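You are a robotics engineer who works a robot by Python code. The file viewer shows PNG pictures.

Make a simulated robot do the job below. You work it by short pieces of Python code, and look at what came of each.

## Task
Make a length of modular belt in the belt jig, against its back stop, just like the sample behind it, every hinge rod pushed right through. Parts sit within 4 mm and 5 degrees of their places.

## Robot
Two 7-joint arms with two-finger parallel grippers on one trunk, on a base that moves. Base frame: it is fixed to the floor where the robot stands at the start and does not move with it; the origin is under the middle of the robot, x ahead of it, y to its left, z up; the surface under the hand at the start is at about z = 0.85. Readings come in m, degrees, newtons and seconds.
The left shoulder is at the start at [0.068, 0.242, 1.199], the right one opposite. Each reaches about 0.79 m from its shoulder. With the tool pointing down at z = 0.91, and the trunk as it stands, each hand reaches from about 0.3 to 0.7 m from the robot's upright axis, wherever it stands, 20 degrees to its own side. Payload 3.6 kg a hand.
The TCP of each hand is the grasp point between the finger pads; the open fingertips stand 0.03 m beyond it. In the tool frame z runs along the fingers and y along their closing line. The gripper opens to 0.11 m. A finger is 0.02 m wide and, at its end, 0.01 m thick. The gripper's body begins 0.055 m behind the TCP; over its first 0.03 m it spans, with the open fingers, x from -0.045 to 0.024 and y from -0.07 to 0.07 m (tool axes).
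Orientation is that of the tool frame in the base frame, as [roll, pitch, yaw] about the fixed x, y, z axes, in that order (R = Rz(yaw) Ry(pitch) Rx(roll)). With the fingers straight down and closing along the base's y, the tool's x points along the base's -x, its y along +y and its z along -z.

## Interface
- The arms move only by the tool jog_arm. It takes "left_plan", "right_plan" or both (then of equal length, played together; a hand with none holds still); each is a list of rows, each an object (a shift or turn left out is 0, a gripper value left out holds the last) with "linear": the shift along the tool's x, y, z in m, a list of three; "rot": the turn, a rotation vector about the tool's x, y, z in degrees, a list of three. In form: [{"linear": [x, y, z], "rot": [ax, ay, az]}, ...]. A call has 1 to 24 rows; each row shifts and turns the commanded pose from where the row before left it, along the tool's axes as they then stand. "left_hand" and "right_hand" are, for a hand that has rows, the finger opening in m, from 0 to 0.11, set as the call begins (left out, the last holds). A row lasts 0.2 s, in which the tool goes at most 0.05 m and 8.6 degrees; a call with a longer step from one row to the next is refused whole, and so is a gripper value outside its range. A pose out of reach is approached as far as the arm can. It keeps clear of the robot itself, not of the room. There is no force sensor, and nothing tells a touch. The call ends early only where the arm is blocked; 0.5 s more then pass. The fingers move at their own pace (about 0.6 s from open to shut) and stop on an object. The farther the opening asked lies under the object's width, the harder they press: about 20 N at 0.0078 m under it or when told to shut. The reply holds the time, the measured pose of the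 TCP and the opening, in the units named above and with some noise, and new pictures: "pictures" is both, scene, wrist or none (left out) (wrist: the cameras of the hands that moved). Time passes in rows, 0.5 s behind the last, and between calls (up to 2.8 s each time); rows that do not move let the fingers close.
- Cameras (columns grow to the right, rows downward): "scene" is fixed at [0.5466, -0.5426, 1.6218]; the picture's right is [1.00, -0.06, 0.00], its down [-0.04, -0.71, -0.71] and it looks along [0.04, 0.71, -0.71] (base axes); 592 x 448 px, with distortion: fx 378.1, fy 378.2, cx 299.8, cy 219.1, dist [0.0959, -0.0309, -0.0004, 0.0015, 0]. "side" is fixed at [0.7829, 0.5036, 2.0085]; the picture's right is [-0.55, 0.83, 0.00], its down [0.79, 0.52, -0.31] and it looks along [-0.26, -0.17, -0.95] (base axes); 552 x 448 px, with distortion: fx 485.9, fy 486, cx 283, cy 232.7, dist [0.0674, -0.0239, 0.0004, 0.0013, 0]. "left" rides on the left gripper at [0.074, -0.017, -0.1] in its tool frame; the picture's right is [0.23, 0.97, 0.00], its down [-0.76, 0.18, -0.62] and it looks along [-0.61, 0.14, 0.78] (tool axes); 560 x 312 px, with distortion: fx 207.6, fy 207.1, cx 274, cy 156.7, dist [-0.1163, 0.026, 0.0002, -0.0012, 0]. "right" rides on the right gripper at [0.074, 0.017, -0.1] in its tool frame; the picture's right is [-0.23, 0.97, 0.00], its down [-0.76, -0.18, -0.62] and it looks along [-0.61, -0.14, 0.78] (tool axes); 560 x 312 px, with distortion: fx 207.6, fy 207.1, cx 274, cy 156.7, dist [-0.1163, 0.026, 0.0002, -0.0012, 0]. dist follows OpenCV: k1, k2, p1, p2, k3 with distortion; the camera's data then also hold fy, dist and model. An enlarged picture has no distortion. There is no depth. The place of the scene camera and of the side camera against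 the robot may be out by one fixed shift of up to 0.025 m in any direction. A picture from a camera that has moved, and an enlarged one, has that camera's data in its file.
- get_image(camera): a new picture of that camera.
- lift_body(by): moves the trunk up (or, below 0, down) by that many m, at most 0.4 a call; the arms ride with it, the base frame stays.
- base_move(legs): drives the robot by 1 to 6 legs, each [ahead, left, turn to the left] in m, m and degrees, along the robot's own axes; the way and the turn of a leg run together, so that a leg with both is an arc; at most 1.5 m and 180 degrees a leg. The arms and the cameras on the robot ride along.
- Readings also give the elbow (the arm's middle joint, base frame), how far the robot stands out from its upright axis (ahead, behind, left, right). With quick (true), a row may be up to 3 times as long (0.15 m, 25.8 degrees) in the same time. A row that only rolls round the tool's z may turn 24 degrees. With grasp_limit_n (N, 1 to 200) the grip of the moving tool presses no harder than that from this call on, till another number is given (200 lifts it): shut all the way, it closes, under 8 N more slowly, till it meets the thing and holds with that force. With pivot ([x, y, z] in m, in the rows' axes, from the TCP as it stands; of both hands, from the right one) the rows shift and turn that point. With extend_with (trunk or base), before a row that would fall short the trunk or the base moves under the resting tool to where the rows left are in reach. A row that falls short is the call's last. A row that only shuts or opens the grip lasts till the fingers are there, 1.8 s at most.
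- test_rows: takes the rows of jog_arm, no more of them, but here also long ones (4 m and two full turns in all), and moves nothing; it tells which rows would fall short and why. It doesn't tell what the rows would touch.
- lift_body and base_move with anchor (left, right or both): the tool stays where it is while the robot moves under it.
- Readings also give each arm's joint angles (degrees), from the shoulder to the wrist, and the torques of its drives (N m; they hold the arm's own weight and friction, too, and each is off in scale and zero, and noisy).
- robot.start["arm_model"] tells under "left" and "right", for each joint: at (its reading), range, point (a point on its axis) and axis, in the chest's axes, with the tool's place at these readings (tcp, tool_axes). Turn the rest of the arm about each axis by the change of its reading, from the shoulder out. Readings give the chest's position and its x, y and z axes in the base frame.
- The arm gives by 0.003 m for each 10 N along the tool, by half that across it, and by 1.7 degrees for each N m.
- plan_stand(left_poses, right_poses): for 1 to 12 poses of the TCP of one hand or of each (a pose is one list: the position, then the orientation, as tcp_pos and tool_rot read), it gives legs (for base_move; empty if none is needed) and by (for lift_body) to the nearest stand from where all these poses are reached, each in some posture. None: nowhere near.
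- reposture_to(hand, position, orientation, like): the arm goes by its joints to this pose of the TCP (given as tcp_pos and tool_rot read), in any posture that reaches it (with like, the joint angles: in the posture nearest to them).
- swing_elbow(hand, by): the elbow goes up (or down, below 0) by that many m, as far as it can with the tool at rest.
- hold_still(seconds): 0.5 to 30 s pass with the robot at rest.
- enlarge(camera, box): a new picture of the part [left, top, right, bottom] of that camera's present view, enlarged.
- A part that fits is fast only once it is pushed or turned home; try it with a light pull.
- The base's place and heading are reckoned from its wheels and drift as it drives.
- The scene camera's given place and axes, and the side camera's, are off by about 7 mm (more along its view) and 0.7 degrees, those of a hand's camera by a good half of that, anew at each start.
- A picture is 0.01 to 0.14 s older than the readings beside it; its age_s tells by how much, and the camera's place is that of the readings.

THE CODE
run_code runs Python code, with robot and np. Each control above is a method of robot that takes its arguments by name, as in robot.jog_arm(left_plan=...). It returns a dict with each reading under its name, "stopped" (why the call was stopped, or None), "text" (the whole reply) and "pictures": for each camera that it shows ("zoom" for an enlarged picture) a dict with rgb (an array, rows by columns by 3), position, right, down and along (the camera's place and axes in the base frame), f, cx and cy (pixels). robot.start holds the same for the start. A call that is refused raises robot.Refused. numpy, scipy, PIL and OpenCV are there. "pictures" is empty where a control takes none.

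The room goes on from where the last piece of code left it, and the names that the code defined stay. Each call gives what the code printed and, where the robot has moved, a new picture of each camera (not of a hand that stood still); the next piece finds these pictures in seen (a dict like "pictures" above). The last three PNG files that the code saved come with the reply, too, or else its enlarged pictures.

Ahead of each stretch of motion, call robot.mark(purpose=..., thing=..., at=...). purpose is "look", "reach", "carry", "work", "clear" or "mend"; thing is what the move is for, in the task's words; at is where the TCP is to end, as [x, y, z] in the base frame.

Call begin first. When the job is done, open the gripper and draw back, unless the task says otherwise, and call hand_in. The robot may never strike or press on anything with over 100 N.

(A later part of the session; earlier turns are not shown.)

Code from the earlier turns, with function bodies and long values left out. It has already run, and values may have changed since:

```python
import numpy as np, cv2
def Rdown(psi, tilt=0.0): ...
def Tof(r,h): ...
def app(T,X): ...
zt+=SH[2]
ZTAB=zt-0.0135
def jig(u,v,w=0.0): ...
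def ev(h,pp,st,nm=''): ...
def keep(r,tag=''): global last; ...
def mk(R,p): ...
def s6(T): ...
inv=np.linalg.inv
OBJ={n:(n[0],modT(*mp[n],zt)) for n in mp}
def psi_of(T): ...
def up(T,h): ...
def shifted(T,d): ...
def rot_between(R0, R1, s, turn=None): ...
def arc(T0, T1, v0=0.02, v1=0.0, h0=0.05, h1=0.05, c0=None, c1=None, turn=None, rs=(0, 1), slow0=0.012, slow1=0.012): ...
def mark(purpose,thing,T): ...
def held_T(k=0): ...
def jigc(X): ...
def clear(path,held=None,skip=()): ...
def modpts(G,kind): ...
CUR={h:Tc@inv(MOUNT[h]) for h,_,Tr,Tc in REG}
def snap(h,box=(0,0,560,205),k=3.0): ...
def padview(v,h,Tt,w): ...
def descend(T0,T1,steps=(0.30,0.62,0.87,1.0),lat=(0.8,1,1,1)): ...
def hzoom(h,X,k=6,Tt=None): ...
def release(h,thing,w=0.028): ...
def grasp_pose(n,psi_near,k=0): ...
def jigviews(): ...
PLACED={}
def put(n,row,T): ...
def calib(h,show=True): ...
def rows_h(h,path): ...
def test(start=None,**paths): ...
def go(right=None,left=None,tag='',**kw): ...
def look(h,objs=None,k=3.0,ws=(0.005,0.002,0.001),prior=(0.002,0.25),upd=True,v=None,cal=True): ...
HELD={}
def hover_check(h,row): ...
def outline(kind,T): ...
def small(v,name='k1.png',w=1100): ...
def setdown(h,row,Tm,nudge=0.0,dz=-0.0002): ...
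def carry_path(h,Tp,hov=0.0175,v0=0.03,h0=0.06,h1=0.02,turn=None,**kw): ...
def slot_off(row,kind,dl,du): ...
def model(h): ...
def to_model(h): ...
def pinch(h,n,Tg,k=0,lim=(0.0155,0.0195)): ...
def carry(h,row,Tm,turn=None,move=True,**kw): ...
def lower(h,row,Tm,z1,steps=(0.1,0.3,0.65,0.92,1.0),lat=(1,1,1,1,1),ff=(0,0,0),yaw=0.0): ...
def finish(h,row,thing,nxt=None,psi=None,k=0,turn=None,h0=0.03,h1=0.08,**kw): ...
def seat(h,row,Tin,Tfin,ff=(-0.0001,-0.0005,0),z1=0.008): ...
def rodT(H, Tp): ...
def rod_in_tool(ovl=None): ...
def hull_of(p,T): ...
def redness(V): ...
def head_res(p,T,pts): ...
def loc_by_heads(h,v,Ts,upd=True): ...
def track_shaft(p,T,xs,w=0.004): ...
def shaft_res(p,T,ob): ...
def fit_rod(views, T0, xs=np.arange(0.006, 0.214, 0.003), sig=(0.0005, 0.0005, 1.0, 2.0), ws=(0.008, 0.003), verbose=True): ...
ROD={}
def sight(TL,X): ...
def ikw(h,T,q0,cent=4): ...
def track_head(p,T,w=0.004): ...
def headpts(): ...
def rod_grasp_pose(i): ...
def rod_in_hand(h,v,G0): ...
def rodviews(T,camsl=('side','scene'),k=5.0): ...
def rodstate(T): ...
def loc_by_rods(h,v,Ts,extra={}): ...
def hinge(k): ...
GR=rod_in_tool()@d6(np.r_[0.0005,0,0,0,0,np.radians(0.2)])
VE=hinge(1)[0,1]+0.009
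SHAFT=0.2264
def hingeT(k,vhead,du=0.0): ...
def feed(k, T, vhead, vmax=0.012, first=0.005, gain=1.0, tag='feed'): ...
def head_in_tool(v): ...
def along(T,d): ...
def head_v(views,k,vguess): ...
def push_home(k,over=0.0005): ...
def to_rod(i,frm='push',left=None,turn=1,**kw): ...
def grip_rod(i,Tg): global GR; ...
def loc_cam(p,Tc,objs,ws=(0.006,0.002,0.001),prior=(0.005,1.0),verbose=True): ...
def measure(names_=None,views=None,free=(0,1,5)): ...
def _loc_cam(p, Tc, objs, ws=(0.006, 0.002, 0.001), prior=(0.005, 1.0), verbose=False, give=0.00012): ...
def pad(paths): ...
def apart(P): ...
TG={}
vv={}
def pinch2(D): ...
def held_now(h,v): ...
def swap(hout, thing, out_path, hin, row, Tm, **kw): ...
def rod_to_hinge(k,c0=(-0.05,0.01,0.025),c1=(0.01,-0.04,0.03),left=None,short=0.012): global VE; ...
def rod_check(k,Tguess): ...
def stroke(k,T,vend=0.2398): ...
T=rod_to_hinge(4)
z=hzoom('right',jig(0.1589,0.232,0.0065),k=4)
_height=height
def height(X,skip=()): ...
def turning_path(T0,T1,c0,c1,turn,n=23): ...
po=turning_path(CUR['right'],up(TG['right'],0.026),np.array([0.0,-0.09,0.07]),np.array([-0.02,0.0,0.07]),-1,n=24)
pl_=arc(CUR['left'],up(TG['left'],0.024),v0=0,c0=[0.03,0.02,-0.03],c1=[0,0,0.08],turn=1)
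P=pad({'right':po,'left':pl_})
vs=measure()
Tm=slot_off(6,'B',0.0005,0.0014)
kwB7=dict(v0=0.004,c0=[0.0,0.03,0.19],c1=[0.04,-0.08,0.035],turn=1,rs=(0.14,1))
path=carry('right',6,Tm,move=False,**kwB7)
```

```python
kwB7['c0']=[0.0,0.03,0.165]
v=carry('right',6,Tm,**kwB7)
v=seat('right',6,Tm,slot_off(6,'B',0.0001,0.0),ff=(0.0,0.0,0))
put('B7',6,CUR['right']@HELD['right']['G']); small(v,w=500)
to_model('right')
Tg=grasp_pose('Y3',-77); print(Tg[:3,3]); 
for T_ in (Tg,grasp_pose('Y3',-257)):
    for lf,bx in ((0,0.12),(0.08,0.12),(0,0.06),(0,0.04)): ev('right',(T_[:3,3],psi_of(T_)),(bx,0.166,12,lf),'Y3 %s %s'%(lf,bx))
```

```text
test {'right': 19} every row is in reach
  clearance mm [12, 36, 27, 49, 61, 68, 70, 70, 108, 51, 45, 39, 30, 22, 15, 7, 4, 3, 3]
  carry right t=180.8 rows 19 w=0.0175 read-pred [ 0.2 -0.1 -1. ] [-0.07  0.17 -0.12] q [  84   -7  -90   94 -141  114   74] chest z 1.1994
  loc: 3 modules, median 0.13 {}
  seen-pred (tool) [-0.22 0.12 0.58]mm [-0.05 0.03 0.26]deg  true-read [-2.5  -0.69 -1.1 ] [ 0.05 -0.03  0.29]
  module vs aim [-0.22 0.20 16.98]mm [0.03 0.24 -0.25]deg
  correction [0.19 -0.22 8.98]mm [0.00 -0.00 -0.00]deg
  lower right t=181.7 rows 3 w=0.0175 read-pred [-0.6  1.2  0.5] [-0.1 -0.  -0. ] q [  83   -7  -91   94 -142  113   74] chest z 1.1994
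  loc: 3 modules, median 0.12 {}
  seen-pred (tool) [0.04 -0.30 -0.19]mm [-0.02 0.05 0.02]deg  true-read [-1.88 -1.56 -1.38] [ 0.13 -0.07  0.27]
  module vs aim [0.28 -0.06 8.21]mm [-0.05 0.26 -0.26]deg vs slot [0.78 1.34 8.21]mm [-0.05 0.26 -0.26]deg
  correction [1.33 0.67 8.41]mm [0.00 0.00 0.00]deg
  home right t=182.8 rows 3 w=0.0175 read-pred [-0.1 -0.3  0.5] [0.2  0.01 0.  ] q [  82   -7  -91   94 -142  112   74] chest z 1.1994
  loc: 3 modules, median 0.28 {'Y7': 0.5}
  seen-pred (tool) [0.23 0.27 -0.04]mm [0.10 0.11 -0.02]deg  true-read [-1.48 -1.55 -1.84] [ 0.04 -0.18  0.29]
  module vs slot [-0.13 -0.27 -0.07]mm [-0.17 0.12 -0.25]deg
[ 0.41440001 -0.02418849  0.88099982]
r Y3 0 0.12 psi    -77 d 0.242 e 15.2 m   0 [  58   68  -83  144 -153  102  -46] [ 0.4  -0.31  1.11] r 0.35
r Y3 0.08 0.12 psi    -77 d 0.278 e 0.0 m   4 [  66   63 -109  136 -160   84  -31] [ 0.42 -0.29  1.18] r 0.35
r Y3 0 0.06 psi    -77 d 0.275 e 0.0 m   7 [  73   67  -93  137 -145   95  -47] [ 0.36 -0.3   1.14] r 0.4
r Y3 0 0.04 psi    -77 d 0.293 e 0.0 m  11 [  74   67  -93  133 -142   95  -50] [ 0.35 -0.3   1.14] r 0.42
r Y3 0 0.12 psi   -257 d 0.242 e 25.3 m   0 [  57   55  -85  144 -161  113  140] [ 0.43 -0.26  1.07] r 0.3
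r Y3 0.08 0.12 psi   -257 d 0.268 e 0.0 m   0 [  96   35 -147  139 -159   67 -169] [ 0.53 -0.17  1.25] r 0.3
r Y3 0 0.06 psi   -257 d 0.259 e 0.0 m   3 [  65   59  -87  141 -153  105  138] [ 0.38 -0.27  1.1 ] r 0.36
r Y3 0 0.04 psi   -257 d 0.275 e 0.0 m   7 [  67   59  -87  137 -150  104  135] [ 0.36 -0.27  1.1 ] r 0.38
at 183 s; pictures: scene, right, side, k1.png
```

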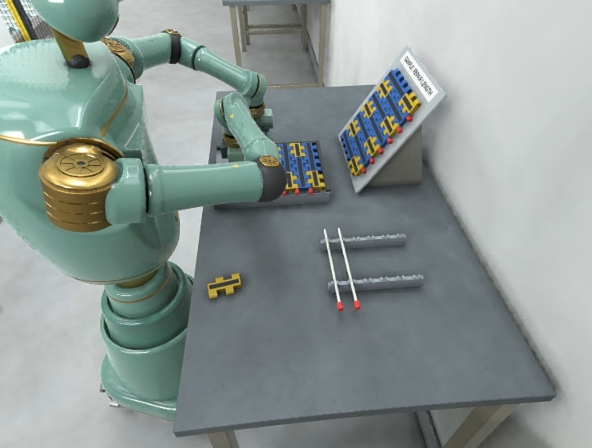

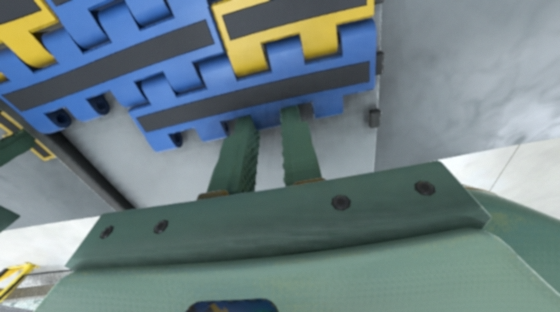

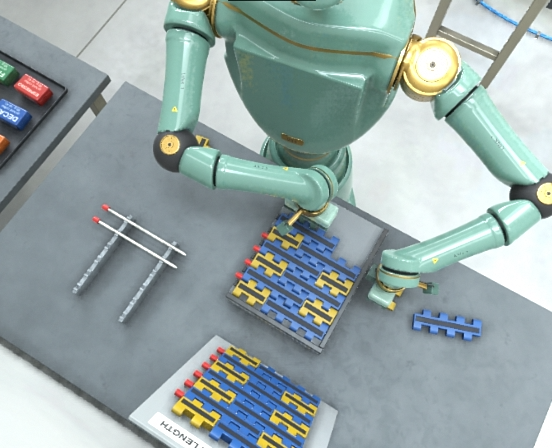

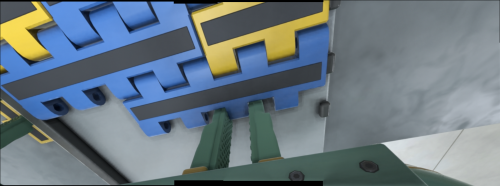

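```python
DB=np.array([-0.075,-0.012,0])
TG['right']=grasp_pose('Y3',-77)
po=arc(CUR['right'],shifted(up(TG['right'],0.032),-DB),v0=0.018,c0=[0.04,-0.05,0.035],c1=[0.02,0.04,0.05],turn=1); clear(po)
Tm=slot_off(6,'Y',0.0002,0.0014)
def swap(hout,thing,out_path,hin,row,Tm,wait=0,**kw):
    pin=carry(hin,row,Tm,move=False,**kw); pin=[CUR[hin]]*wait+pin
    P=pad({hout:out_path,hin:pin}); apart(P); assert test(**P)
    assert min(np.linalg.norm((a[:3,3]-b[:3,3])[:2]) for a,b in zip(P['left'],P['right']))>0.22
    if thing: release(hout,thing)
    mark('carry',('blue' if HELD[hin]['n'][0]=='B' else 'yellow')+f' belt module to row {row} of the jig',up(pin[-1],-0.0175)); go(**P,tag='swap')
    v=look(hin); G=held_now(hin,v); print('  module vs aim',s6(inv(Tm)@CUR[hin]@G)); return v
v=swap('right','blue belt module in row 6',po,'left',6,Tm,v0=0.04,c0=[0.0,0.0,0.055],c1=[0.0,0.015,0.025],turn=-1)
vs=measure(['B7','B5','Y4']); small(v,w=500)
```

```text
clearance mm [2, 12, 19, 23, 25, 79, 79, 77, 74, 70, 65, 58, 48, 39, 33]
  test {'left': 18} every row is in reach
  clearance mm [13, 40, 56, 67, 74, 26, 29, 30, 31, 30, 28, 25, 20, 15, 7, 5, 4, 3]
  hands apart [0.23, 0.24, 0.26, 0.28, 0.3, 0.33, 0.35, 0.37, 0.39, 0.41, 0.43, 0.45, 0.46, 0.47, 0.48, 0.48, 0.48, 0.48]
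  test {'right': 18, 'left': 18} every row is in reach
  open right t=183.4 rows 1 w=0.0285 read-pred [-0.3 -0.5  0.1] [-0.  0. -0.] q [  82   -7  -91   94 -142  112   74] chest z 1.1994
  swap right t=187.3 rows 18 w=0.0285 read-pred [ 2.6 -1.3 -0.4] [-0.    0.05  0.34] q [  99   64 -113  137 -132   89  -42] chest z 1.1972
  swap left t=187.3 rows 18 w=0.0173 read-pred [ 1.9 -1.5 -0.5] [0.2  0.35 0.04] q [  73   58  -76  133  113 -114  -80] chest z 1.1972
  loc: 5 modules, median 0.22 {}
  seen-pred (tool) [-0.76 -0.16 0.79]mm [0.15 -0.14 -0.07]deg  true-read [-2.7   0.09 -0.9 ] [-0.05  0.04  0.09]
  module vs aim [0.25 0.81 16.69]mm [0.09 -0.37 0.05]deg
   B7 r6 (-0.17 -0.25 -0.27deg); B5 r5 (0.53 -0.08 0.13deg); Y4 r5 (0.87 0.04 0.46deg)
at 187 s; pictures: scene, right, left, side, k1.png
```

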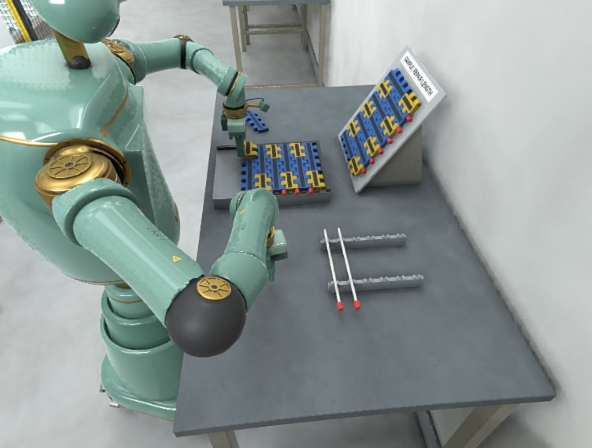

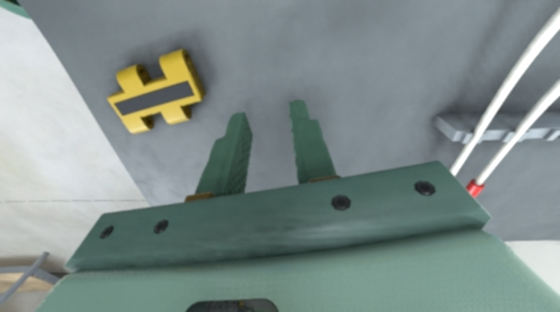

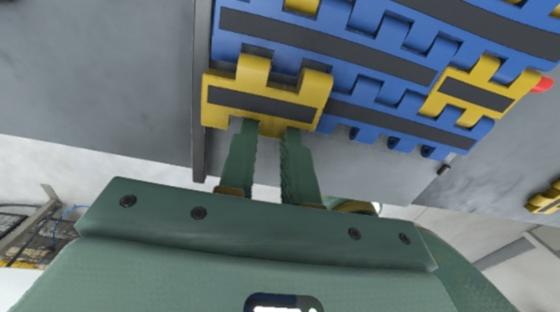

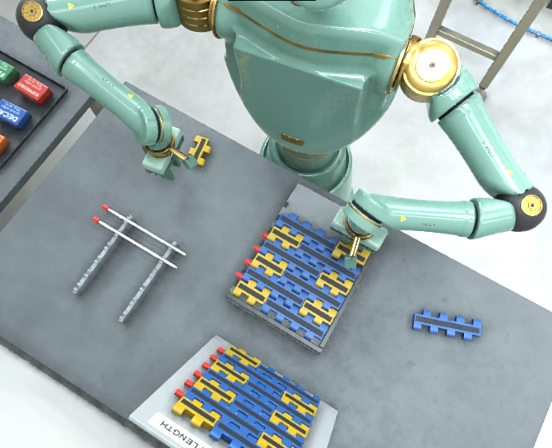

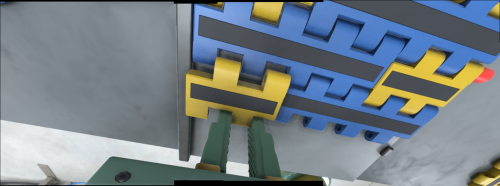

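```python
v=seat('left',6,Tm,slot_off(6,'Y',0.0001,-0.0002),ff=(0.0,0.0003,0))
put('Y6',6,CUR['left']@HELD['left']['G']); to_model('left'); TG['left']=grasp_pose('B6',-158)
po=arc(CUR['left'],shifted(up(TG['left'],0.032),-DB),v0=0.018,h0=0.04,h1=0.08); assert test(left=po); clear(po)
release('left','yellow belt module in row 6')
mark('reach','last blue and yellow belt modules',TG['left']); go(left=po,tag='to B6')
Tb={h:Tof(last,h) for h in CUR}; Tm0={h:model(h) for h in CUR}
r=keep(robot.base_move(legs=[[-0.0759,0.0039,0]]),'base3'); STAND=3
print(r['stopped'],last['robot x, y, heading'],last['chest position'],last['time'])
for h in CUR:
    CUR[h]=shifted(Tm0[h],Tof(last,h)[:3,3]-Tb[h][:3,3])
    vv[h]=look(h,ws=(0.007,0.004,0.002,0.001),prior=(0.004,0.2)); calib(h,False); print('  to grasp',s6(inv(CUR[h])@TG[h]))
vs=measure(['Y4','B5','B7','Y6']); small(np.vstack([padview(vv[h],h,CUR[h],0.028)['rgb'][:700,:1900] for h in CUR]),w=600)
```

```text
correction [0.53 0.27 8.69]mm [-0.00 0.00 0.00]deg
  lower left t=188.3 rows 3 w=0.0173 read-pred [-0.4  2.   0.2] [-0.  0.  0.] q [  71   58  -76  132  111 -113  -80] chest z 1.1972
  loc: 4 modules, median 0.18 {}
  seen-pred (tool) [-0.19 -0.08 -0.29]mm [0.07 -0.02 -0.02]deg  true-read [-2.47 -1.86 -0.81] [0.02 0.07 0.11]
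  module vs aim [0.11 0.50 8.29]mm [0.11 -0.44 0.07]deg vs slot [0.31 1.90 8.29]mm [0.11 -0.44 0.07]deg
  correction [2.12 0.25 8.49]mm [-0.00 -0.00 -0.00]deg
  home left t=189.2 rows 3 w=0.0173 read-pred [-0.7 -0.8 -0.9] [-0.1 -0.1  0. ] q [  70   58  -76  131  109 -112  -81] chest z 1.1973
  loc: 4 modules, median 0.18 {}
  seen-pred (tool) [-0.20 0.38 -0.50]mm [-0.08 0.04 0.07]deg  true-read [-1.94 -1.47  0.59] [0.04 0.13 0.04]
  module vs slot [-0.32 -0.02 0.31]mm [0.03 -0.30 0.02]deg
  test {'left': 10} every row is in reach
  clearance mm [1, 20, 31, 37, 91, 75, 66, 51, 46, 33]
  open left t=189.8 rows 1 w=0.028 read-pred [ 0.3 -0.9  0.6] [-0.1  0.1  0. ] q [  70   58  -76  131  109 -112  -82] chest z 1.1972
  to B6 left t=192.4 rows 10 w=0.028 read-pred [0.1 0.6 0.7] [-0.03 -0.19 -0.09] q [  70   65  -67   80  111 -103 -125] chest z 1.1992
None [0.044, 0.153, 12.0] [0.0911, 0.1653, 1.1999] 193.8
  loc: 1 modules, median 0.05 {}
  seen-pred (tool) [-1.88 0.98 0.42]mm [-0.03 -0.01 0.07]deg  true-read [-1.13 -1.81 -1.12] [-0.22  0.02  0.21]
  to grasp [1.30 -0.21 32.58]mm [0.03 0.01 -0.07]deg
  loc: 2 modules, median 0.14 {}
  seen-pred (tool) [0.18 -0.60 0.67]mm [0.03 0.08 0.12]deg  true-read [-0.11 -0.7  -1.07] [-0.01  0.12 -0.09]
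  to grasp [1.08 0.06 32.83]mm [-0.03 -0.08 -0.12]deg
   Y4 r5 (0.91 0.04 0.45deg); B5 r5 (0.54 -0.08 0.13deg); B7 r6 (-0.13 -0.25 -0.27deg); Y6 r6 (-0.30 -0.07 0.08deg)
at 194 s; pictures: scene, right, left, side, k1.png
```

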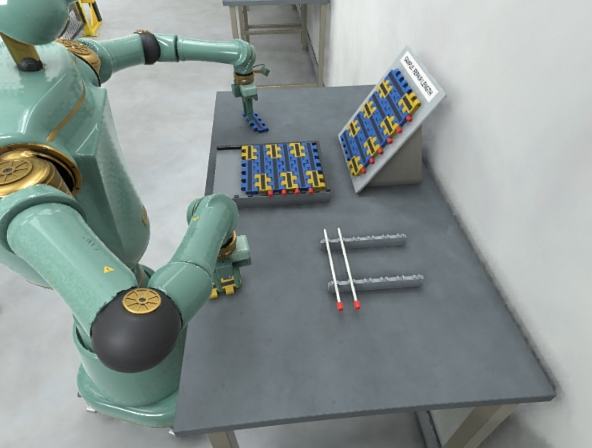

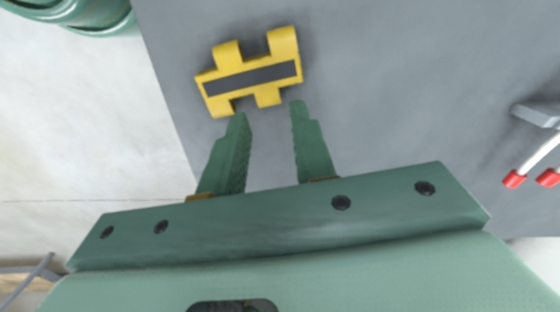

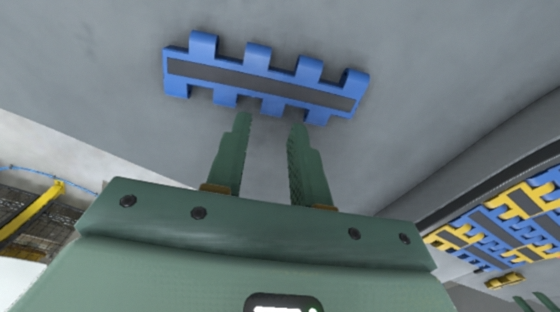

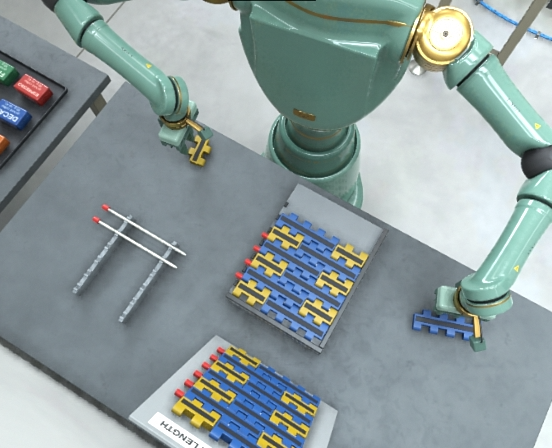

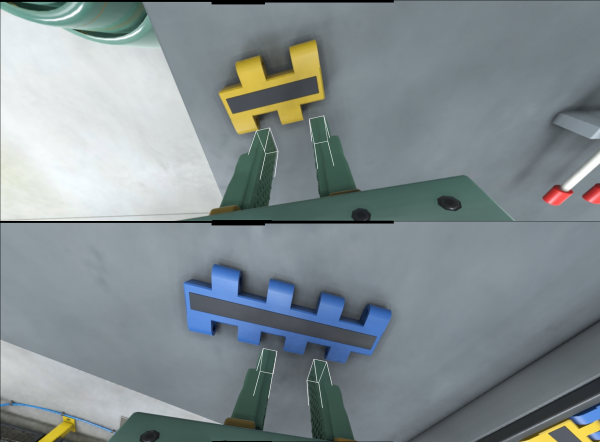

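```python
pinch2({'right':('Y3',TG['right']),'left':('B6',TG['left'])})
Tm=slot_off(7,'Y',-0.0001,0.0012)
v=carry('right',7,Tm,v0=0.015,c0=[0.03,0.01,0.11],c1=[0.02,-0.06,0.035],turn=-1)
v=seat('right',7,Tm,slot_off(7,'Y',-0.0001,-0.0003),ff=(0.0,0.0,0))
put('Y3',7,CUR['right']@HELD['right']['G']); small(v,w=500)
```

```text
down right t=194.8 rows 4 w=0.0285 read-pred [ 2.4  0.  -0.2] [-0.03  0.07 -0.07] q [  94   62 -115  134 -136   85  -39] chest z 1.1988
  down left t=194.8 rows 4 w=0.028 read-pred [ 2.3  1.6 -0.8] [ 0.02  0.03 -0.22] q [  66   64  -67   78  108  -98 -128] chest z 1.1988
  close right t=195.8 rows 1 w=0.0169 read-pred [-0.5  0.1 -1.2] [ 0.  0. -0.] q [  94   62 -115  134 -136   85  -39] chest z 1.1988
  close left t=195.8 rows 1 w=0.0173 read-pred [ 0.2  0.2 -0.1] [ 0.  0. -0.] q [  66   63  -67   77  108  -98 -128] chest z 1.1988
  mod: [[33, 33, 14, 14]] [0.03] shift [0.12 0.30 1.08]mm [0.07 -0.10 0.31]deg
  mod: [[72, 72, 14, 14]] [0.05] shift [0.06 0.55 0.93]mm [0.95 0.04 -0.17]deg
  test {'right': 19} every row is in reach
  clearance mm [14, 36, 56, 72, 82, 89, 93, 95, 96, 95, 39, 35, 29, 22, 15, 7, 5, 4, 3]
  carry right t=199.9 rows 19 w=0.0169 read-pred [-0.8 -0.3 -0.4] [-0.21 -0.07  0.02] q [  86    0  -91   96 -138  110   71] chest z 1.2001
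  loc: 3 modules, median 0.12 {}
  seen-pred (tool) [1.52 -0.26 0.16]mm [-0.08 0.03 0.04]deg  true-read [-0.74 -0.53 -0.13] [ 0.12 -0.02  0.22]
  module vs aim [0.19 -1.59 17.30]mm [-0.11 -0.06 -0.06]deg
  correction [-1.59 0.19 9.30]mm [0.00 0.00 0.00]deg
  lower right t=200.9 rows 3 w=0.0169 read-pred [ 0.8 -0.   1.3] [-0.  0.  0.] q [  85   -1  -92   96 -139  110   71] chest z 1.2001
  loc: 3 modules, median 0.11 {}
  seen-pred (tool) [-0.43 -0.08 0.22]mm [0.10 0.01 -0.05]deg  true-read [-1.95 -0.42 -1.66] [ 0.22 -0.03  0.26]
  module vs aim [0.12 0.44 7.79]mm [-0.10 -0.18 -0.02]deg vs slot [0.02 1.64 7.79]mm [-0.10 -0.18 -0.02]deg
  correction [1.93 0.12 7.99]mm [0.00 0.00 0.00]deg
  home right t=201.8 rows 3 w=0.0169 read-pred [-0.9  0.3 -0.3] [ 0. -0. -0.] q [  84    0  -92   95 -139  109   71] chest z 1.2001
  loc: 3 modules, median 0.11 {}
  seen-pred (tool) [0.21 -0.05 0.05]mm [0.02 0.02 0.07]deg  true-read [-0.8  -0.62 -1.4 ] [ 0.24 -0.05  0.2 ]
  module vs slot [-0.07 -0.52 -0.26]mm [-0.14 -0.21 -0.09]deg
at 202 s; pictures: scene, right, left, side, k1.png
```

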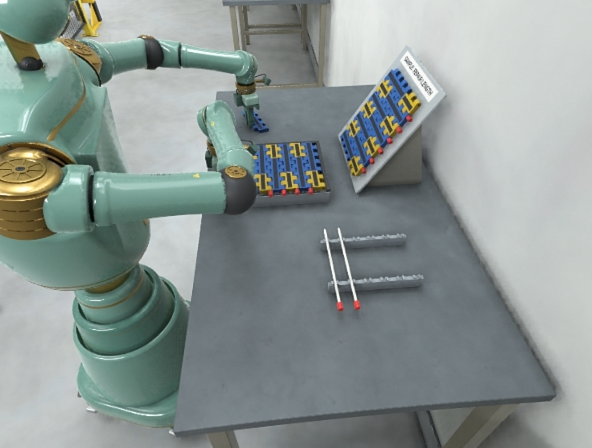

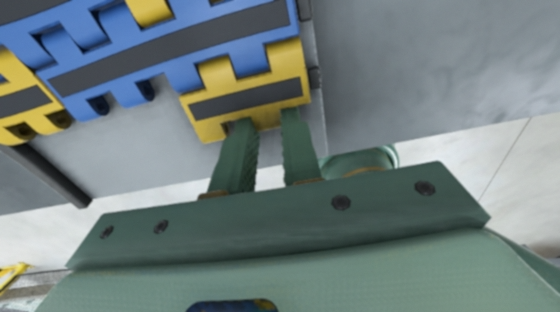

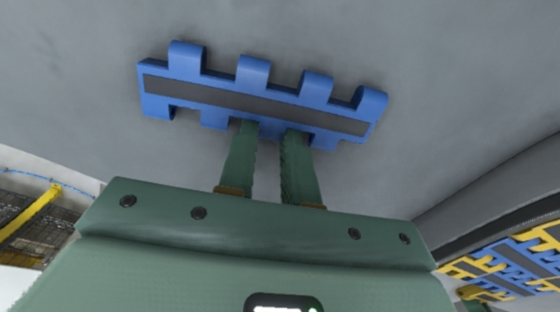

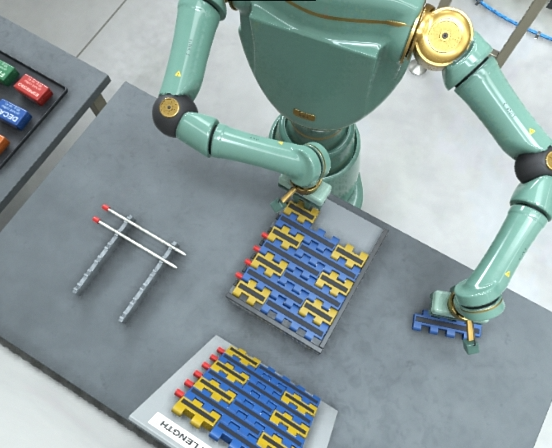

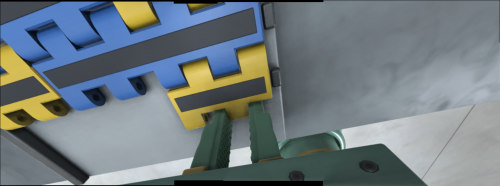

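```python
to_model('right'); TG['right']=rod_grasp_pose(2)
po=arc(CUR['right'],up(TG['right'],0.022),v0=0.018,c0=[0.02,-0.04,0.04],c1=[-0.02,0.03,0.06],turn=1); clear(po)
Tm=slot_off(7,'B',0.0,0.0013)
v=swap('right','yellow belt module in row 7',po,'left',7,Tm,v0=0.02,c0=[0.0,-0.01,0.10],c1=[0.0,0.05,0.035],turn=-1)
vs=measure(['B7','Y6','Y3']); small(v,w=500)
```

```text
clearance mm [0, 12, 21, 81, 86, 89, 91, 91, 90, 88, 44, 37, 27, 17, 49]
  test {'left': 14} every row is in reach
  clearance mm [13, 37, 65, 83, 92, 42, 40, 34, 25, 16, 7, 5, 4, 3]
  hands apart [0.42, 0.42, 0.43, 0.42, 0.42, 0.41, 0.42, 0.42, 0.43, 0.46, 0.5, 0.54, 0.57, 0.59, 0.6]
  test {'right': 15, 'left': 15} every row is in reach
  open right t=202.4 rows 1 w=0.028 read-pred [-0.6 -0.4  0.4] [ 0. -0.  0.] q [  84    0  -92   95 -139  109   71] chest z 1.2001
  swap right t=206.0 rows 15 w=0.028 read-pred [-0.3 -0.4 -2.4] [ 0.11  0.03 -0.02] q [  97   44 -105   64 -110   90  -88] chest z 1.1975
  swap left t=206.0 rows 15 w=0.0173 read-pred [ 0.6 -2.3 -0.8] [0.08 0.03 0.2 ] q [  75   49  -77  124  113 -116  -78] chest z 1.1975
  loc: 5 modules, median 0.16 {}
  seen-pred (tool) [2.71 0.23 0.63]mm [0.02 -0.04 -0.13]deg  true-read [-1.41 -0.37 -0.36] [0.02 0.14 0.05]
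  module vs aim [-0.20 -2.67 16.88]mm [0.01 -0.08 0.15]deg
   B7 r6 (-0.12 -0.27 -0.21deg); Y6 r6 (-0.30 -0.06 0.09deg); Y3 r7 (0.10 -0.52 0.01deg)
at 206 s; pictures: scene, right, left, side, k1.png
```

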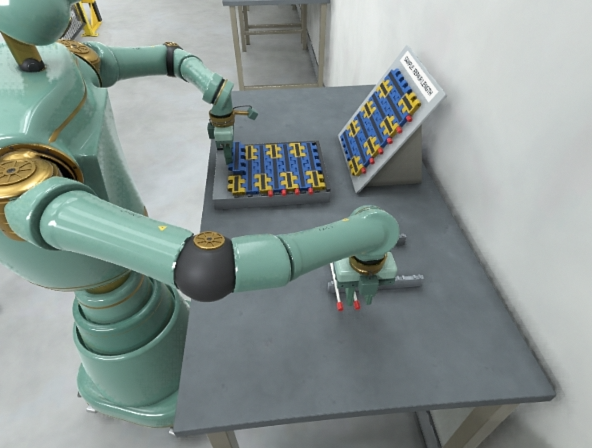

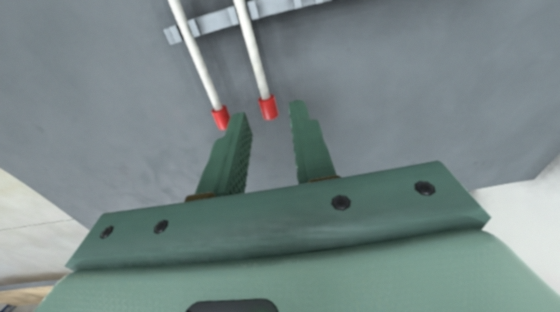

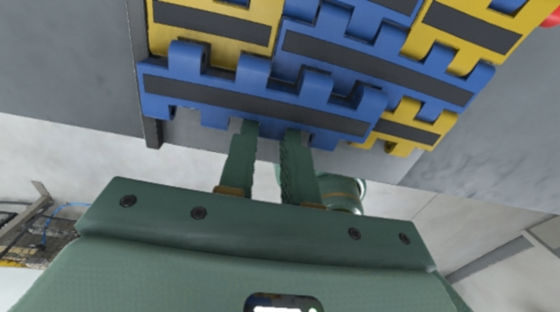

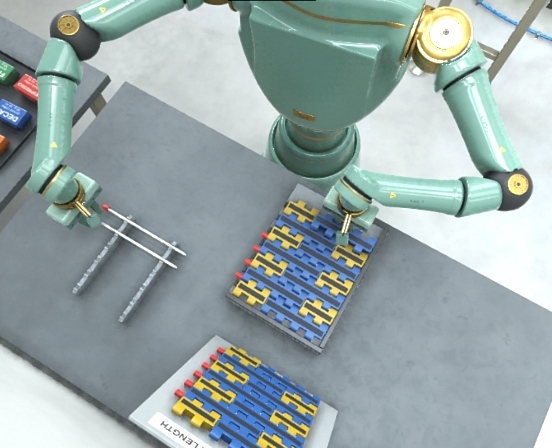

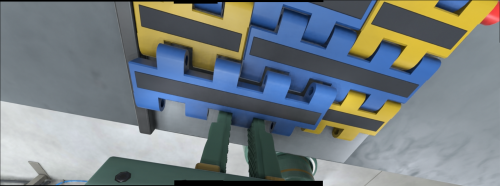

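```python
v=seat('left',7,Tm,slot_off(7,'B',0.0,-0.0003),ff=(0.0,0.0,0))
put('B6',7,CUR['left']@HELD['left']['G'])
CUR['right']=model('right'); v=loc_by_rods('right',snap('right'),list(ROD.values())); print('  to grasp',s6(inv(CUR['right'])@TG['right']))
mark('reach','hinge rod',TG['right']); v=grip_rod(2,TG['right'])
release('left','blue belt module in row 7')
to_model('left'); TL=mk(Rdown(-120),[0.335,0.54,1.10])
pl_=arc(CUR['left'],TL,v0=0.018,c0=[0,0,0.06],c1=[0.01,-0.04,-0.04],turn=1)
T=rod_to_hinge(5,left=pl_)
```

```text
correction [-2.66 -0.21 8.88]mm [-0.00 0.00 -0.00]deg
  lower left t=207.0 rows 3 w=0.0173 read-pred [0.4 1.6 0.1] [ 0.  0. -0.] q [  74   49  -78  125  112 -115  -78] chest z 1.1974
  loc: 5 modules, median 0.16 {}
  seen-pred (tool) [0.09 -0.27 0.41]mm [0.01 0.01 -0.04]deg  true-read [-1.71 -1.7  -0.86] [0.03 0.13 0.08]
  module vs aim [0.29 -0.09 7.60]mm [-0.02 -0.08 0.19]deg vs slot [0.29 1.21 7.60]mm [-0.02 -0.08 0.19]deg
  correction [1.52 0.30 7.80]mm [0.00 -0.00 0.00]deg
  home left t=207.9 rows 3 w=0.0173 read-pred [-0.6 -1.3  0.8] [-0.  0. -0.] q [  72   49  -78  124  110 -114  -79] chest z 1.1974
  loc: 5 modules, median 0.17 {'B5': 0.46}
  seen-pred (tool) [-0.34 0.55 -0.28]mm [0.03 0.05 0.02]deg  true-read [-1.41 -1.   -1.38] [0.07 0.09 0.06]
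  module vs slot [-0.56 0.01 0.11]mm [-0.07 -0.13 0.17]deg
  heads [51, 50] [] rms 0.11 shift (tool) [0.51 1.45 0.42]mm [-0.00 0.00 -0.00]deg
  to grasp [-0.51 -1.45 21.58]mm [0.00 -0.00 0.00]deg
  down right t=209.2 rows 4 w=0.028 read-pred [-0.5  0.3 -0.1] [0. 0. 0.] q [  95   43 -105   63 -110   88  -87] chest z 1.1974
  close right t=209.7 rows 1 w=0.0106 read-pred [ 0.6 -0.8  0.4] [-0.1 -0.   0. ] q [  95   43 -105   62 -110   88  -87] chest z 1.1974
  in hand: n 29 d 6.10 side/yaw [0.00 0.01 0.00]mm [0.00 0.00 0.06]deg
  head out -9.999999999998465e-05
  open left t=210.4 rows 1 w=0.0283 read-pred [0.1 0.1 0.2] [-0.  0. -0.] q [  72   49  -78  124  110 -114  -79] chest z 1.1975
  test {'right': 10, 'left': 10} every row is in reach
  clearance mm [3, 12, 17, 61, 62, 59, 53, 46, 41, 41]
  rod pre right t=212.9 rows 10 w=0.0106 read-pred [ 0.5 -0.9  0.2] [0.  0.  0.1] q [  96   50 -104  121 -127   92  -36] chest z 1.1975
  rod pre left t=212.9 rows 10 w=0.0283 read-pred [-2.6  1.7 -1.2] [-0.22 -0.26 -0.21] q [ 108   74  -81  128  150 -129  -31] chest z 1.1975
  loc: 14 modules, median 0.12 {}
  seen-pred (tool) [0.64 -1.51 -0.20]mm [-0.41 -0.02 0.21]deg  true-read [ 0.41 -1.09  0.  ] [-0.02  0.    0.09]
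  rod: [(70, np.float64(0.006), np.float64(0.213), 'res 0.01', 'd 5.9'), (28, np.float64(0.132), np.float64(0.213), 'res 0.01', 'd 5.9')] shift mm [-0.73 -0.46] pitch,yaw [-0.01 -0.02]
   head [196.2  467.56   6.14] tip [196.13 241.16   6.17] pitch(down) -0.01 yaw -0.02
   B4 r1 (0.42 0.07 0.04deg); Y2 r1 (1.41 0.00 -0.01deg); Y1 r2 (1.18 0.41 -0.33deg); B2 r2 (1.43 0.52 -0.12deg); B3 r3 (1.17 0.09 0.06deg); Y5 r3 (2.03 0.13 -0.11deg); B1 r4 (1.38 0.08 0.09deg); Y7 r4 (0.94 -0.14 0.32deg); Y4 r5 (0.82 0.04 0.46deg); B5 r5 (0.53 -0.07 0.13deg); B7 r6 (-0.16 -0.25 -0.22deg); Y6 r6 (-0.32 -0.04 0.07deg); Y3 r7 (-0.02 -0.52 -0.02deg); B6 r7 (-0.53 -0.17 0.14deg)
  holes [ 0.01 -0.04 -0.14  0.26 -0.29 -0.18 -0.44 -0.09 -0.07 -0.01 -0.03  0.08]
  aim head [196.94 467.56   6.6 ] tip [196.94 241.16   6.6 ] pitch(down) -0.00 yaw 0.00
at 213 s; pictures: scene, right, left, side, k1.png
```

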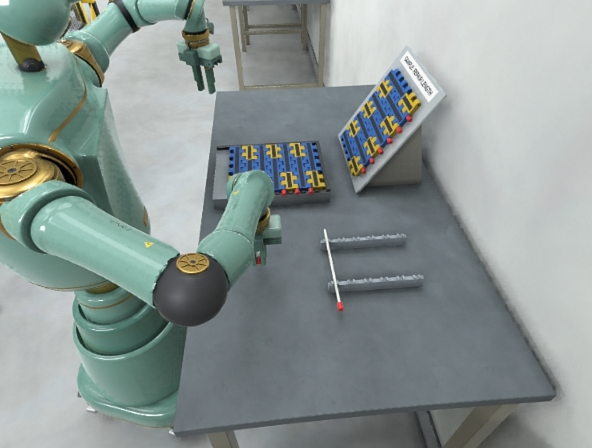

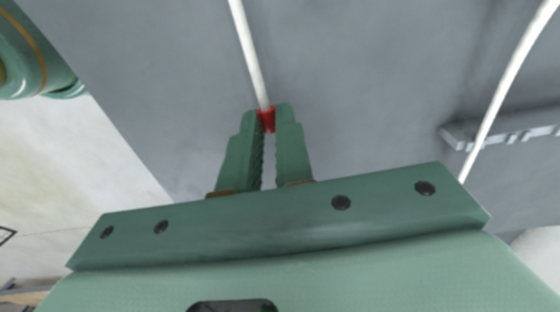

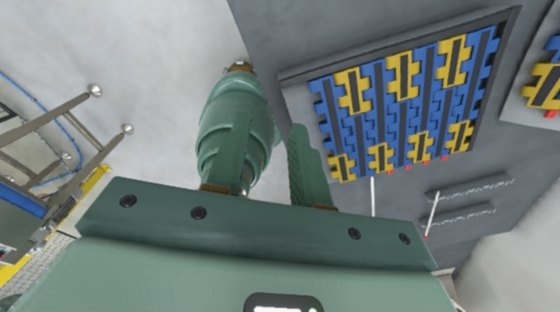

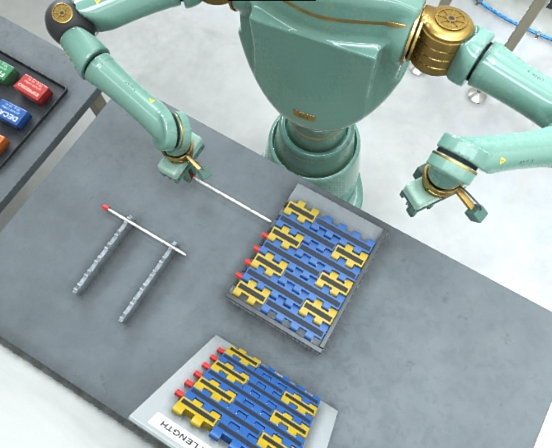

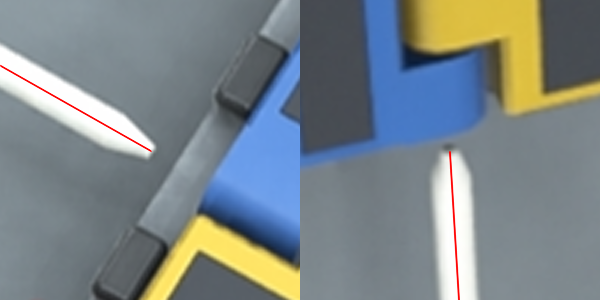

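```python
v=stroke(5,T)
v=push_home(5,over=0.0009)
z=hzoom('right',jig(0.197,0.232,0.0065),k=4); small(z,w=500)
```

```text
test {'right': 15} every row is in reach
  stroke right t=216.2 rows 15 w=0.0105 read-pred [ 0.   1.5 -0.1] [ 0.  -0.1  0.2] q [  93    9  -99   91 -124   96  -26] chest z 1.1974
  loc: 6 modules, median 0.34 {'B1': 0.74, 'Y4': 0.76}
  seen-pred (tool) [1.23 0.41 1.07]mm [0.11 0.06 -0.30]deg  true-read [-0.91 -1.75 -1.62] [0.05 0.22 0.21]
  head out -0.0002999999999999852 finger front [197.35 238.94   6.  ]
  behind right t=217.5 rows 4 w=0.0197 read-pred [ 0.2 -1.   0.6] [ 0.1  0.1 -0.5] q [  93   12  -99   95 -125   96  -25] chest z 1.1974
  loc: 5 modules, median 0.33 {'Y4': 1.07, 'Y3': 0.52}
  seen-pred (tool) [1.10 0.40 0.90]mm [0.07 0.04 0.08]deg  true-read [-1.25 -0.88 -2.05] [-0.06  0.07  0.33]
  head front at [197.48 238.34   5.83] belt edge 229.21 [50] res 0.28
  gap to head 2.75 mm [197.3 257.1   6.2]
  push right t=219.2 rows 5 w=0.0 read-pred [-1.4 -0.8  0.4] [-0.1  0.1  0. ] q [  93   10  -99   93 -124   96  -25] chest z 1.1975
  loc: 6 modules, median 0.41 {'Y5': 0.56, 'Y4': 0.77, 'Y3': 0.47}
  seen-pred (tool) [-0.97 0.10 -0.49]mm [0.06 0.04 0.03]deg  true-read [ 0.33 -1.08 -1.95] [0.08 0.03 0.29]
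  head front at [197.4  228.45   6.3 ] belt edge 229.21 [44] res 0.33
  finger front [197.2  245.27   6.66]
at 219 s; pictures: scene, right, side, k1.png
```

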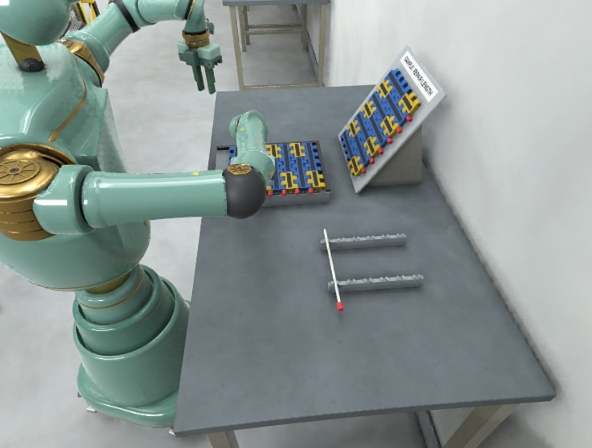

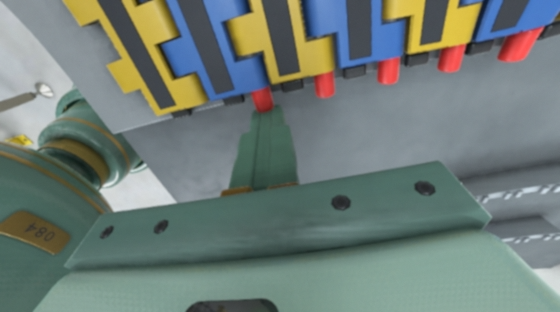

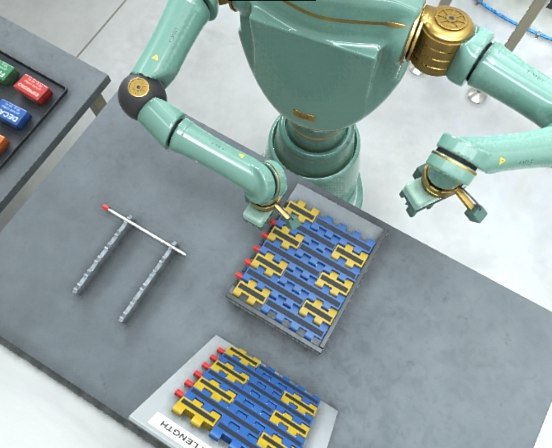

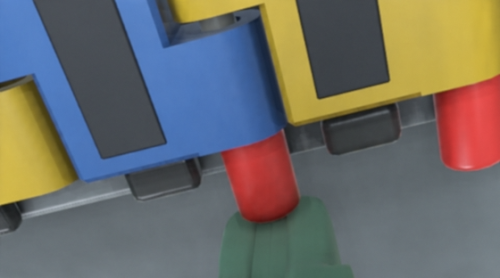

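```python
Tg,v=to_rod(1); vs=measure(); head_v(vs,5,0.2285)
v=grip_rod(1,Tg)
T=rod_to_hinge(6)
```

```text
test {'right': 12} every row is in reach
  clearance mm [48, 58, 68, 77, 82, 86, 87, 86, 41, 72, 60, 49]
  to rod1 right t=222.7 rows 12 w=0.0282 read-pred [ 2.5  2.5 -1.1] [ 0.21 -0.29  0.4 ] q [  98   51 -105   78 -113   90  -80] chest z 1.1975
  heads [50] [] rms 0.04 shift (tool) [1.83 1.28 0.12]mm [-0.00 0.00 -0.00]deg
  to grasp [-1.83 -1.28 21.88]mm [0.00 -0.00 0.00]deg
   B4 r1 (0.40 0.09 0.05deg); Y2 r1 (1.42 0.01 0.01deg); Y1 r2 (1.13 0.38 -0.33deg); B2 r2 (1.42 0.52 -0.12deg); B3 r3 (1.17 0.09 0.06deg); Y5 r3 (2.04 0.11 -0.11deg); B1 r4 (1.39 0.08 0.09deg); Y7 r4 (0.93 -0.17 0.31deg); Y4 r5 (1.03 0.30 -0.09deg); B5 r5 (0.56 0.09 -0.04deg); B7 r6 (-0.02 0.10 -0.11deg); Y6 r6 (-0.31 -0.07 0.06deg); Y3 r7 (0.12 -0.20 -0.31deg); B6 r7 (-0.56 -0.19 0.13deg)
  head front at [197.76 228.8    6.19] belt edge 229.03 [47, 50] res 0.12
  down right t=223.8 rows 4 w=0.0282 read-pred [ 0.5 -0.1  1.4] [ 0.  -0.  -0.1] q [  96   50 -105   77 -113   87  -80] chest z 1.1974
  close right t=224.3 rows 1 w=0.0107 read-pred [-0.2  0.3 -1. ] [0.1 0.  0.1] q [  96   50 -105   77 -113   87  -80] chest z 1.1975
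  in hand: n 29 d 6.05 side/yaw [-0.00 -0.02 0.00]mm [0.00 0.00 -0.10]deg
  head out 0.00010000000000001587
  test {'right': 10} every row is in reach
  clearance mm [3, 12, 56, 61, 62, 59, 53, 46, 41, 41]
  rod pre right t=226.5 rows 10 w=0.0106 read-pred [-1.1  0.7 -0.7] [-0.4   0.09 -0.3 ] q [  94   52 -104  129 -131   94  -29] chest z 1.1974
  loc: 14 modules, median 0.10 {}
  seen-pred (tool) [-0.06 0.55 0.31]mm [0.10 0.03 0.13]deg  true-read [ 0.65 -1.12 -0.2 ] [-0.17  0.08  0.07]
  rod: [(70, np.float64(0.006), np.float64(0.213), 'res 0.01', 'd 6.0'), (24, np.float64(0.144), np.float64(0.213), 'res 0.03', 'd 6.0')] shift mm [-0.04  0.15] pitch,yaw [ 0.11 -0.52]
   head [235.   467.35   6.75] tip [232.94 240.96   6.3 ] pitch(down) 0.11 yaw -0.52
   B4 r1 (0.40 0.08 0.05deg); Y2 r1 (1.39 -0.00 0.02deg); Y1 r2 (1.17 0.42 -0.31deg); B2 r2 (1.41 0.52 -0.12deg); B3 r3 (1.16 0.09 0.06deg); Y5 r3 (2.03 0.12 -0.10deg); B1 r4 (1.37 0.07 0.09deg); Y7 r4 (0.94 -0.16 0.31deg); Y4 r5 (1.03 0.31 -0.09deg); B5 r5 (0.56 0.09 -0.04deg); B7 r6 (-0.05 0.10 -0.11deg); Y6 r6 (-0.29 -0.05 0.04deg); Y3 r7 (0.02 -0.22 -0.35deg); B6 r7 (-0.52 -0.21 0.13deg)
  holes [-0.05  0.19 -0.28  0.11 -0.36  0.04 -0.28 -0.03 -0.19 -0.06 -0.1  -0.03]
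  aim head [235.04 467.35   6.6 ] tip [235.04 240.95   6.6 ] pitch(down) -0.00 yaw 0.00
at 227 s; pictures: scene, right, side, k1.png
```

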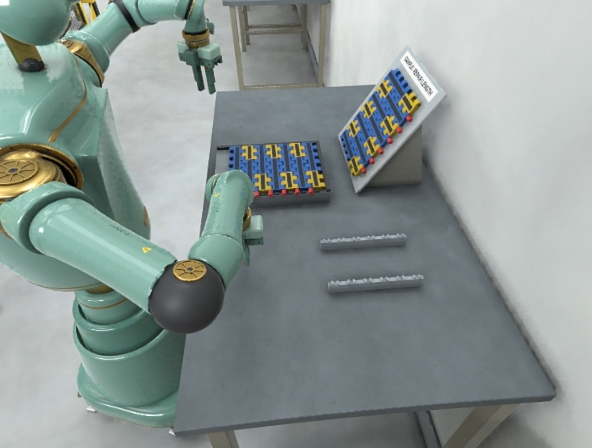

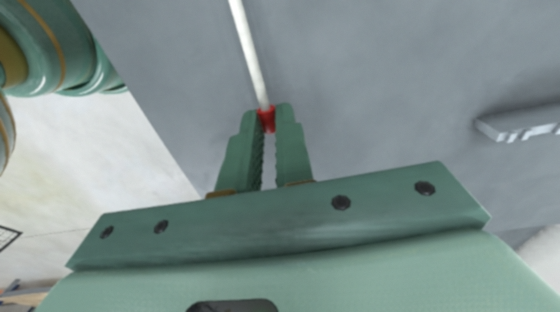

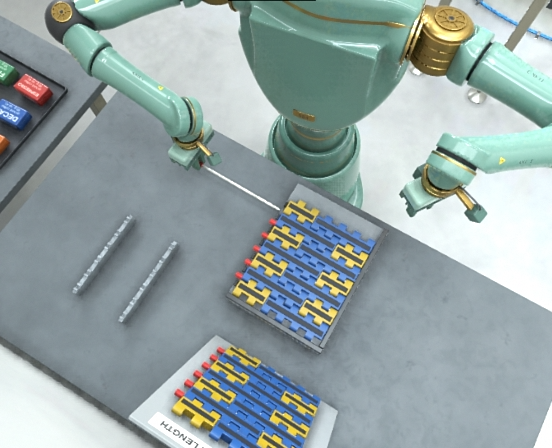

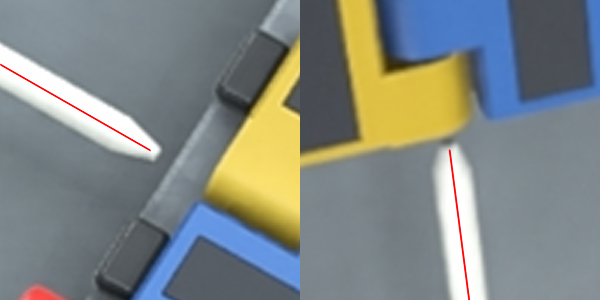

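```python
mark('work','hinge rod into hinge 6',hingeT(6,0.2405)@inv(GR))
G=feed(6,T,VE+0.006+SHAFT,vmax=0.004,first=0.0025)
T,vs=rod_check(6,CUR['right']@G)
v=stroke(6,T,vend=0.2408)
v=push_home(6,over=0.0012)
z=hzoom('right',jig(0.235,0.232,0.0065),k=4); small(z,w=500)
```

```text
first step [2.45 0.04 0.17]mm [0.00 0.11 -0.52]deg
  feed right t=227.6 rows 3 w=0.0106 read-pred [ 0.7 -0.3  1.2] [-0.02  0.1  -0.22] q [  94   51 -104  129 -131   94  -29] chest z 1.1975
  loc: 14 modules, median 0.08 {}
  seen-pred (tool) [0.05 -0.16 0.01]mm [0.00 -0.02 -0.01]deg  true-read [ 0.64 -1.   -0.11] [-0.19  0.1   0.08]
  rod: [(70, np.float64(0.006), np.float64(0.213), 'res 0.01', 'd 6.0'), (26, np.float64(0.138), np.float64(0.213), 'res 0.03', 'd 6.0')] shift mm [-0.56 -0.58] pitch,yaw [0.13 0.  ]
   head [234.49 461.35   6.02] tip [234.5  234.95   5.5 ] pitch(down) 0.13 yaw 0.00
  test {'right': 15} every row is in reach
  stroke right t=231.1 rows 15 w=0.0108 read-pred [-0.4  2.  -0.5] [ 0.2   0.01 -0.  ] q [  92    9  -98   99 -128   98  -19] chest z 1.1975
  loc: 5 modules, median 0.81 {'Y4': 1.2, 'B7': 0.86, 'Y3': 0.81}
  seen-pred (tool) [1.84 0.98 0.00]mm [0.02 -0.02 -0.02]deg  true-read [-0.88 -2.97 -0.1 ] [-0.11  0.02  0.55]
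  head out -9.999999999998465e-05 finger front [234.68 239.57   7.02]
  behind right t=232.5 rows 4 w=0.0197 read-pred [-0.4 -1.   1.2] [-0.  0. -0.] q [  92   12  -98  103 -128   98  -19] chest z 1.1975
  loc: 4 modules, median 0.34 {'Y3': 0.69}
  seen-pred (tool) [1.46 1.06 -0.30]mm [0.02 -0.01 -0.06]deg  true-read [-0.36 -2.32 -1.03] [-0.1   0.02  0.59]
  head front at [234.93 238.72   5.06] belt edge 229.07 [50] res 0.2
  gap to head 3.23 mm [234.5 257.9   7.3]
  push right t=234.2 rows 5 w=0.0 read-pred [ 0.7  0.  -0.7] [-0.1 -0.  -0. ] q [  92   10  -98  100 -128   98  -19] chest z 1.1974
  loc: 5 modules, median 0.70 {'B1': 0.59, 'Y4': 1.49, 'B7': 0.7, 'Y3': 1.08}
  seen-pred (tool) [-0.09 -0.21 0.82]mm [0.04 -0.03 -0.06]deg  true-read [-1.32 -2.46 -1.12] [-0.03  0.06  0.65]
  head front at [234.79 227.22   6.01] belt edge 229.07 [45] res 0.34
  finger front [234.84 243.97   6.49]
at 234 s; pictures: scene, right, side, k1.png
```

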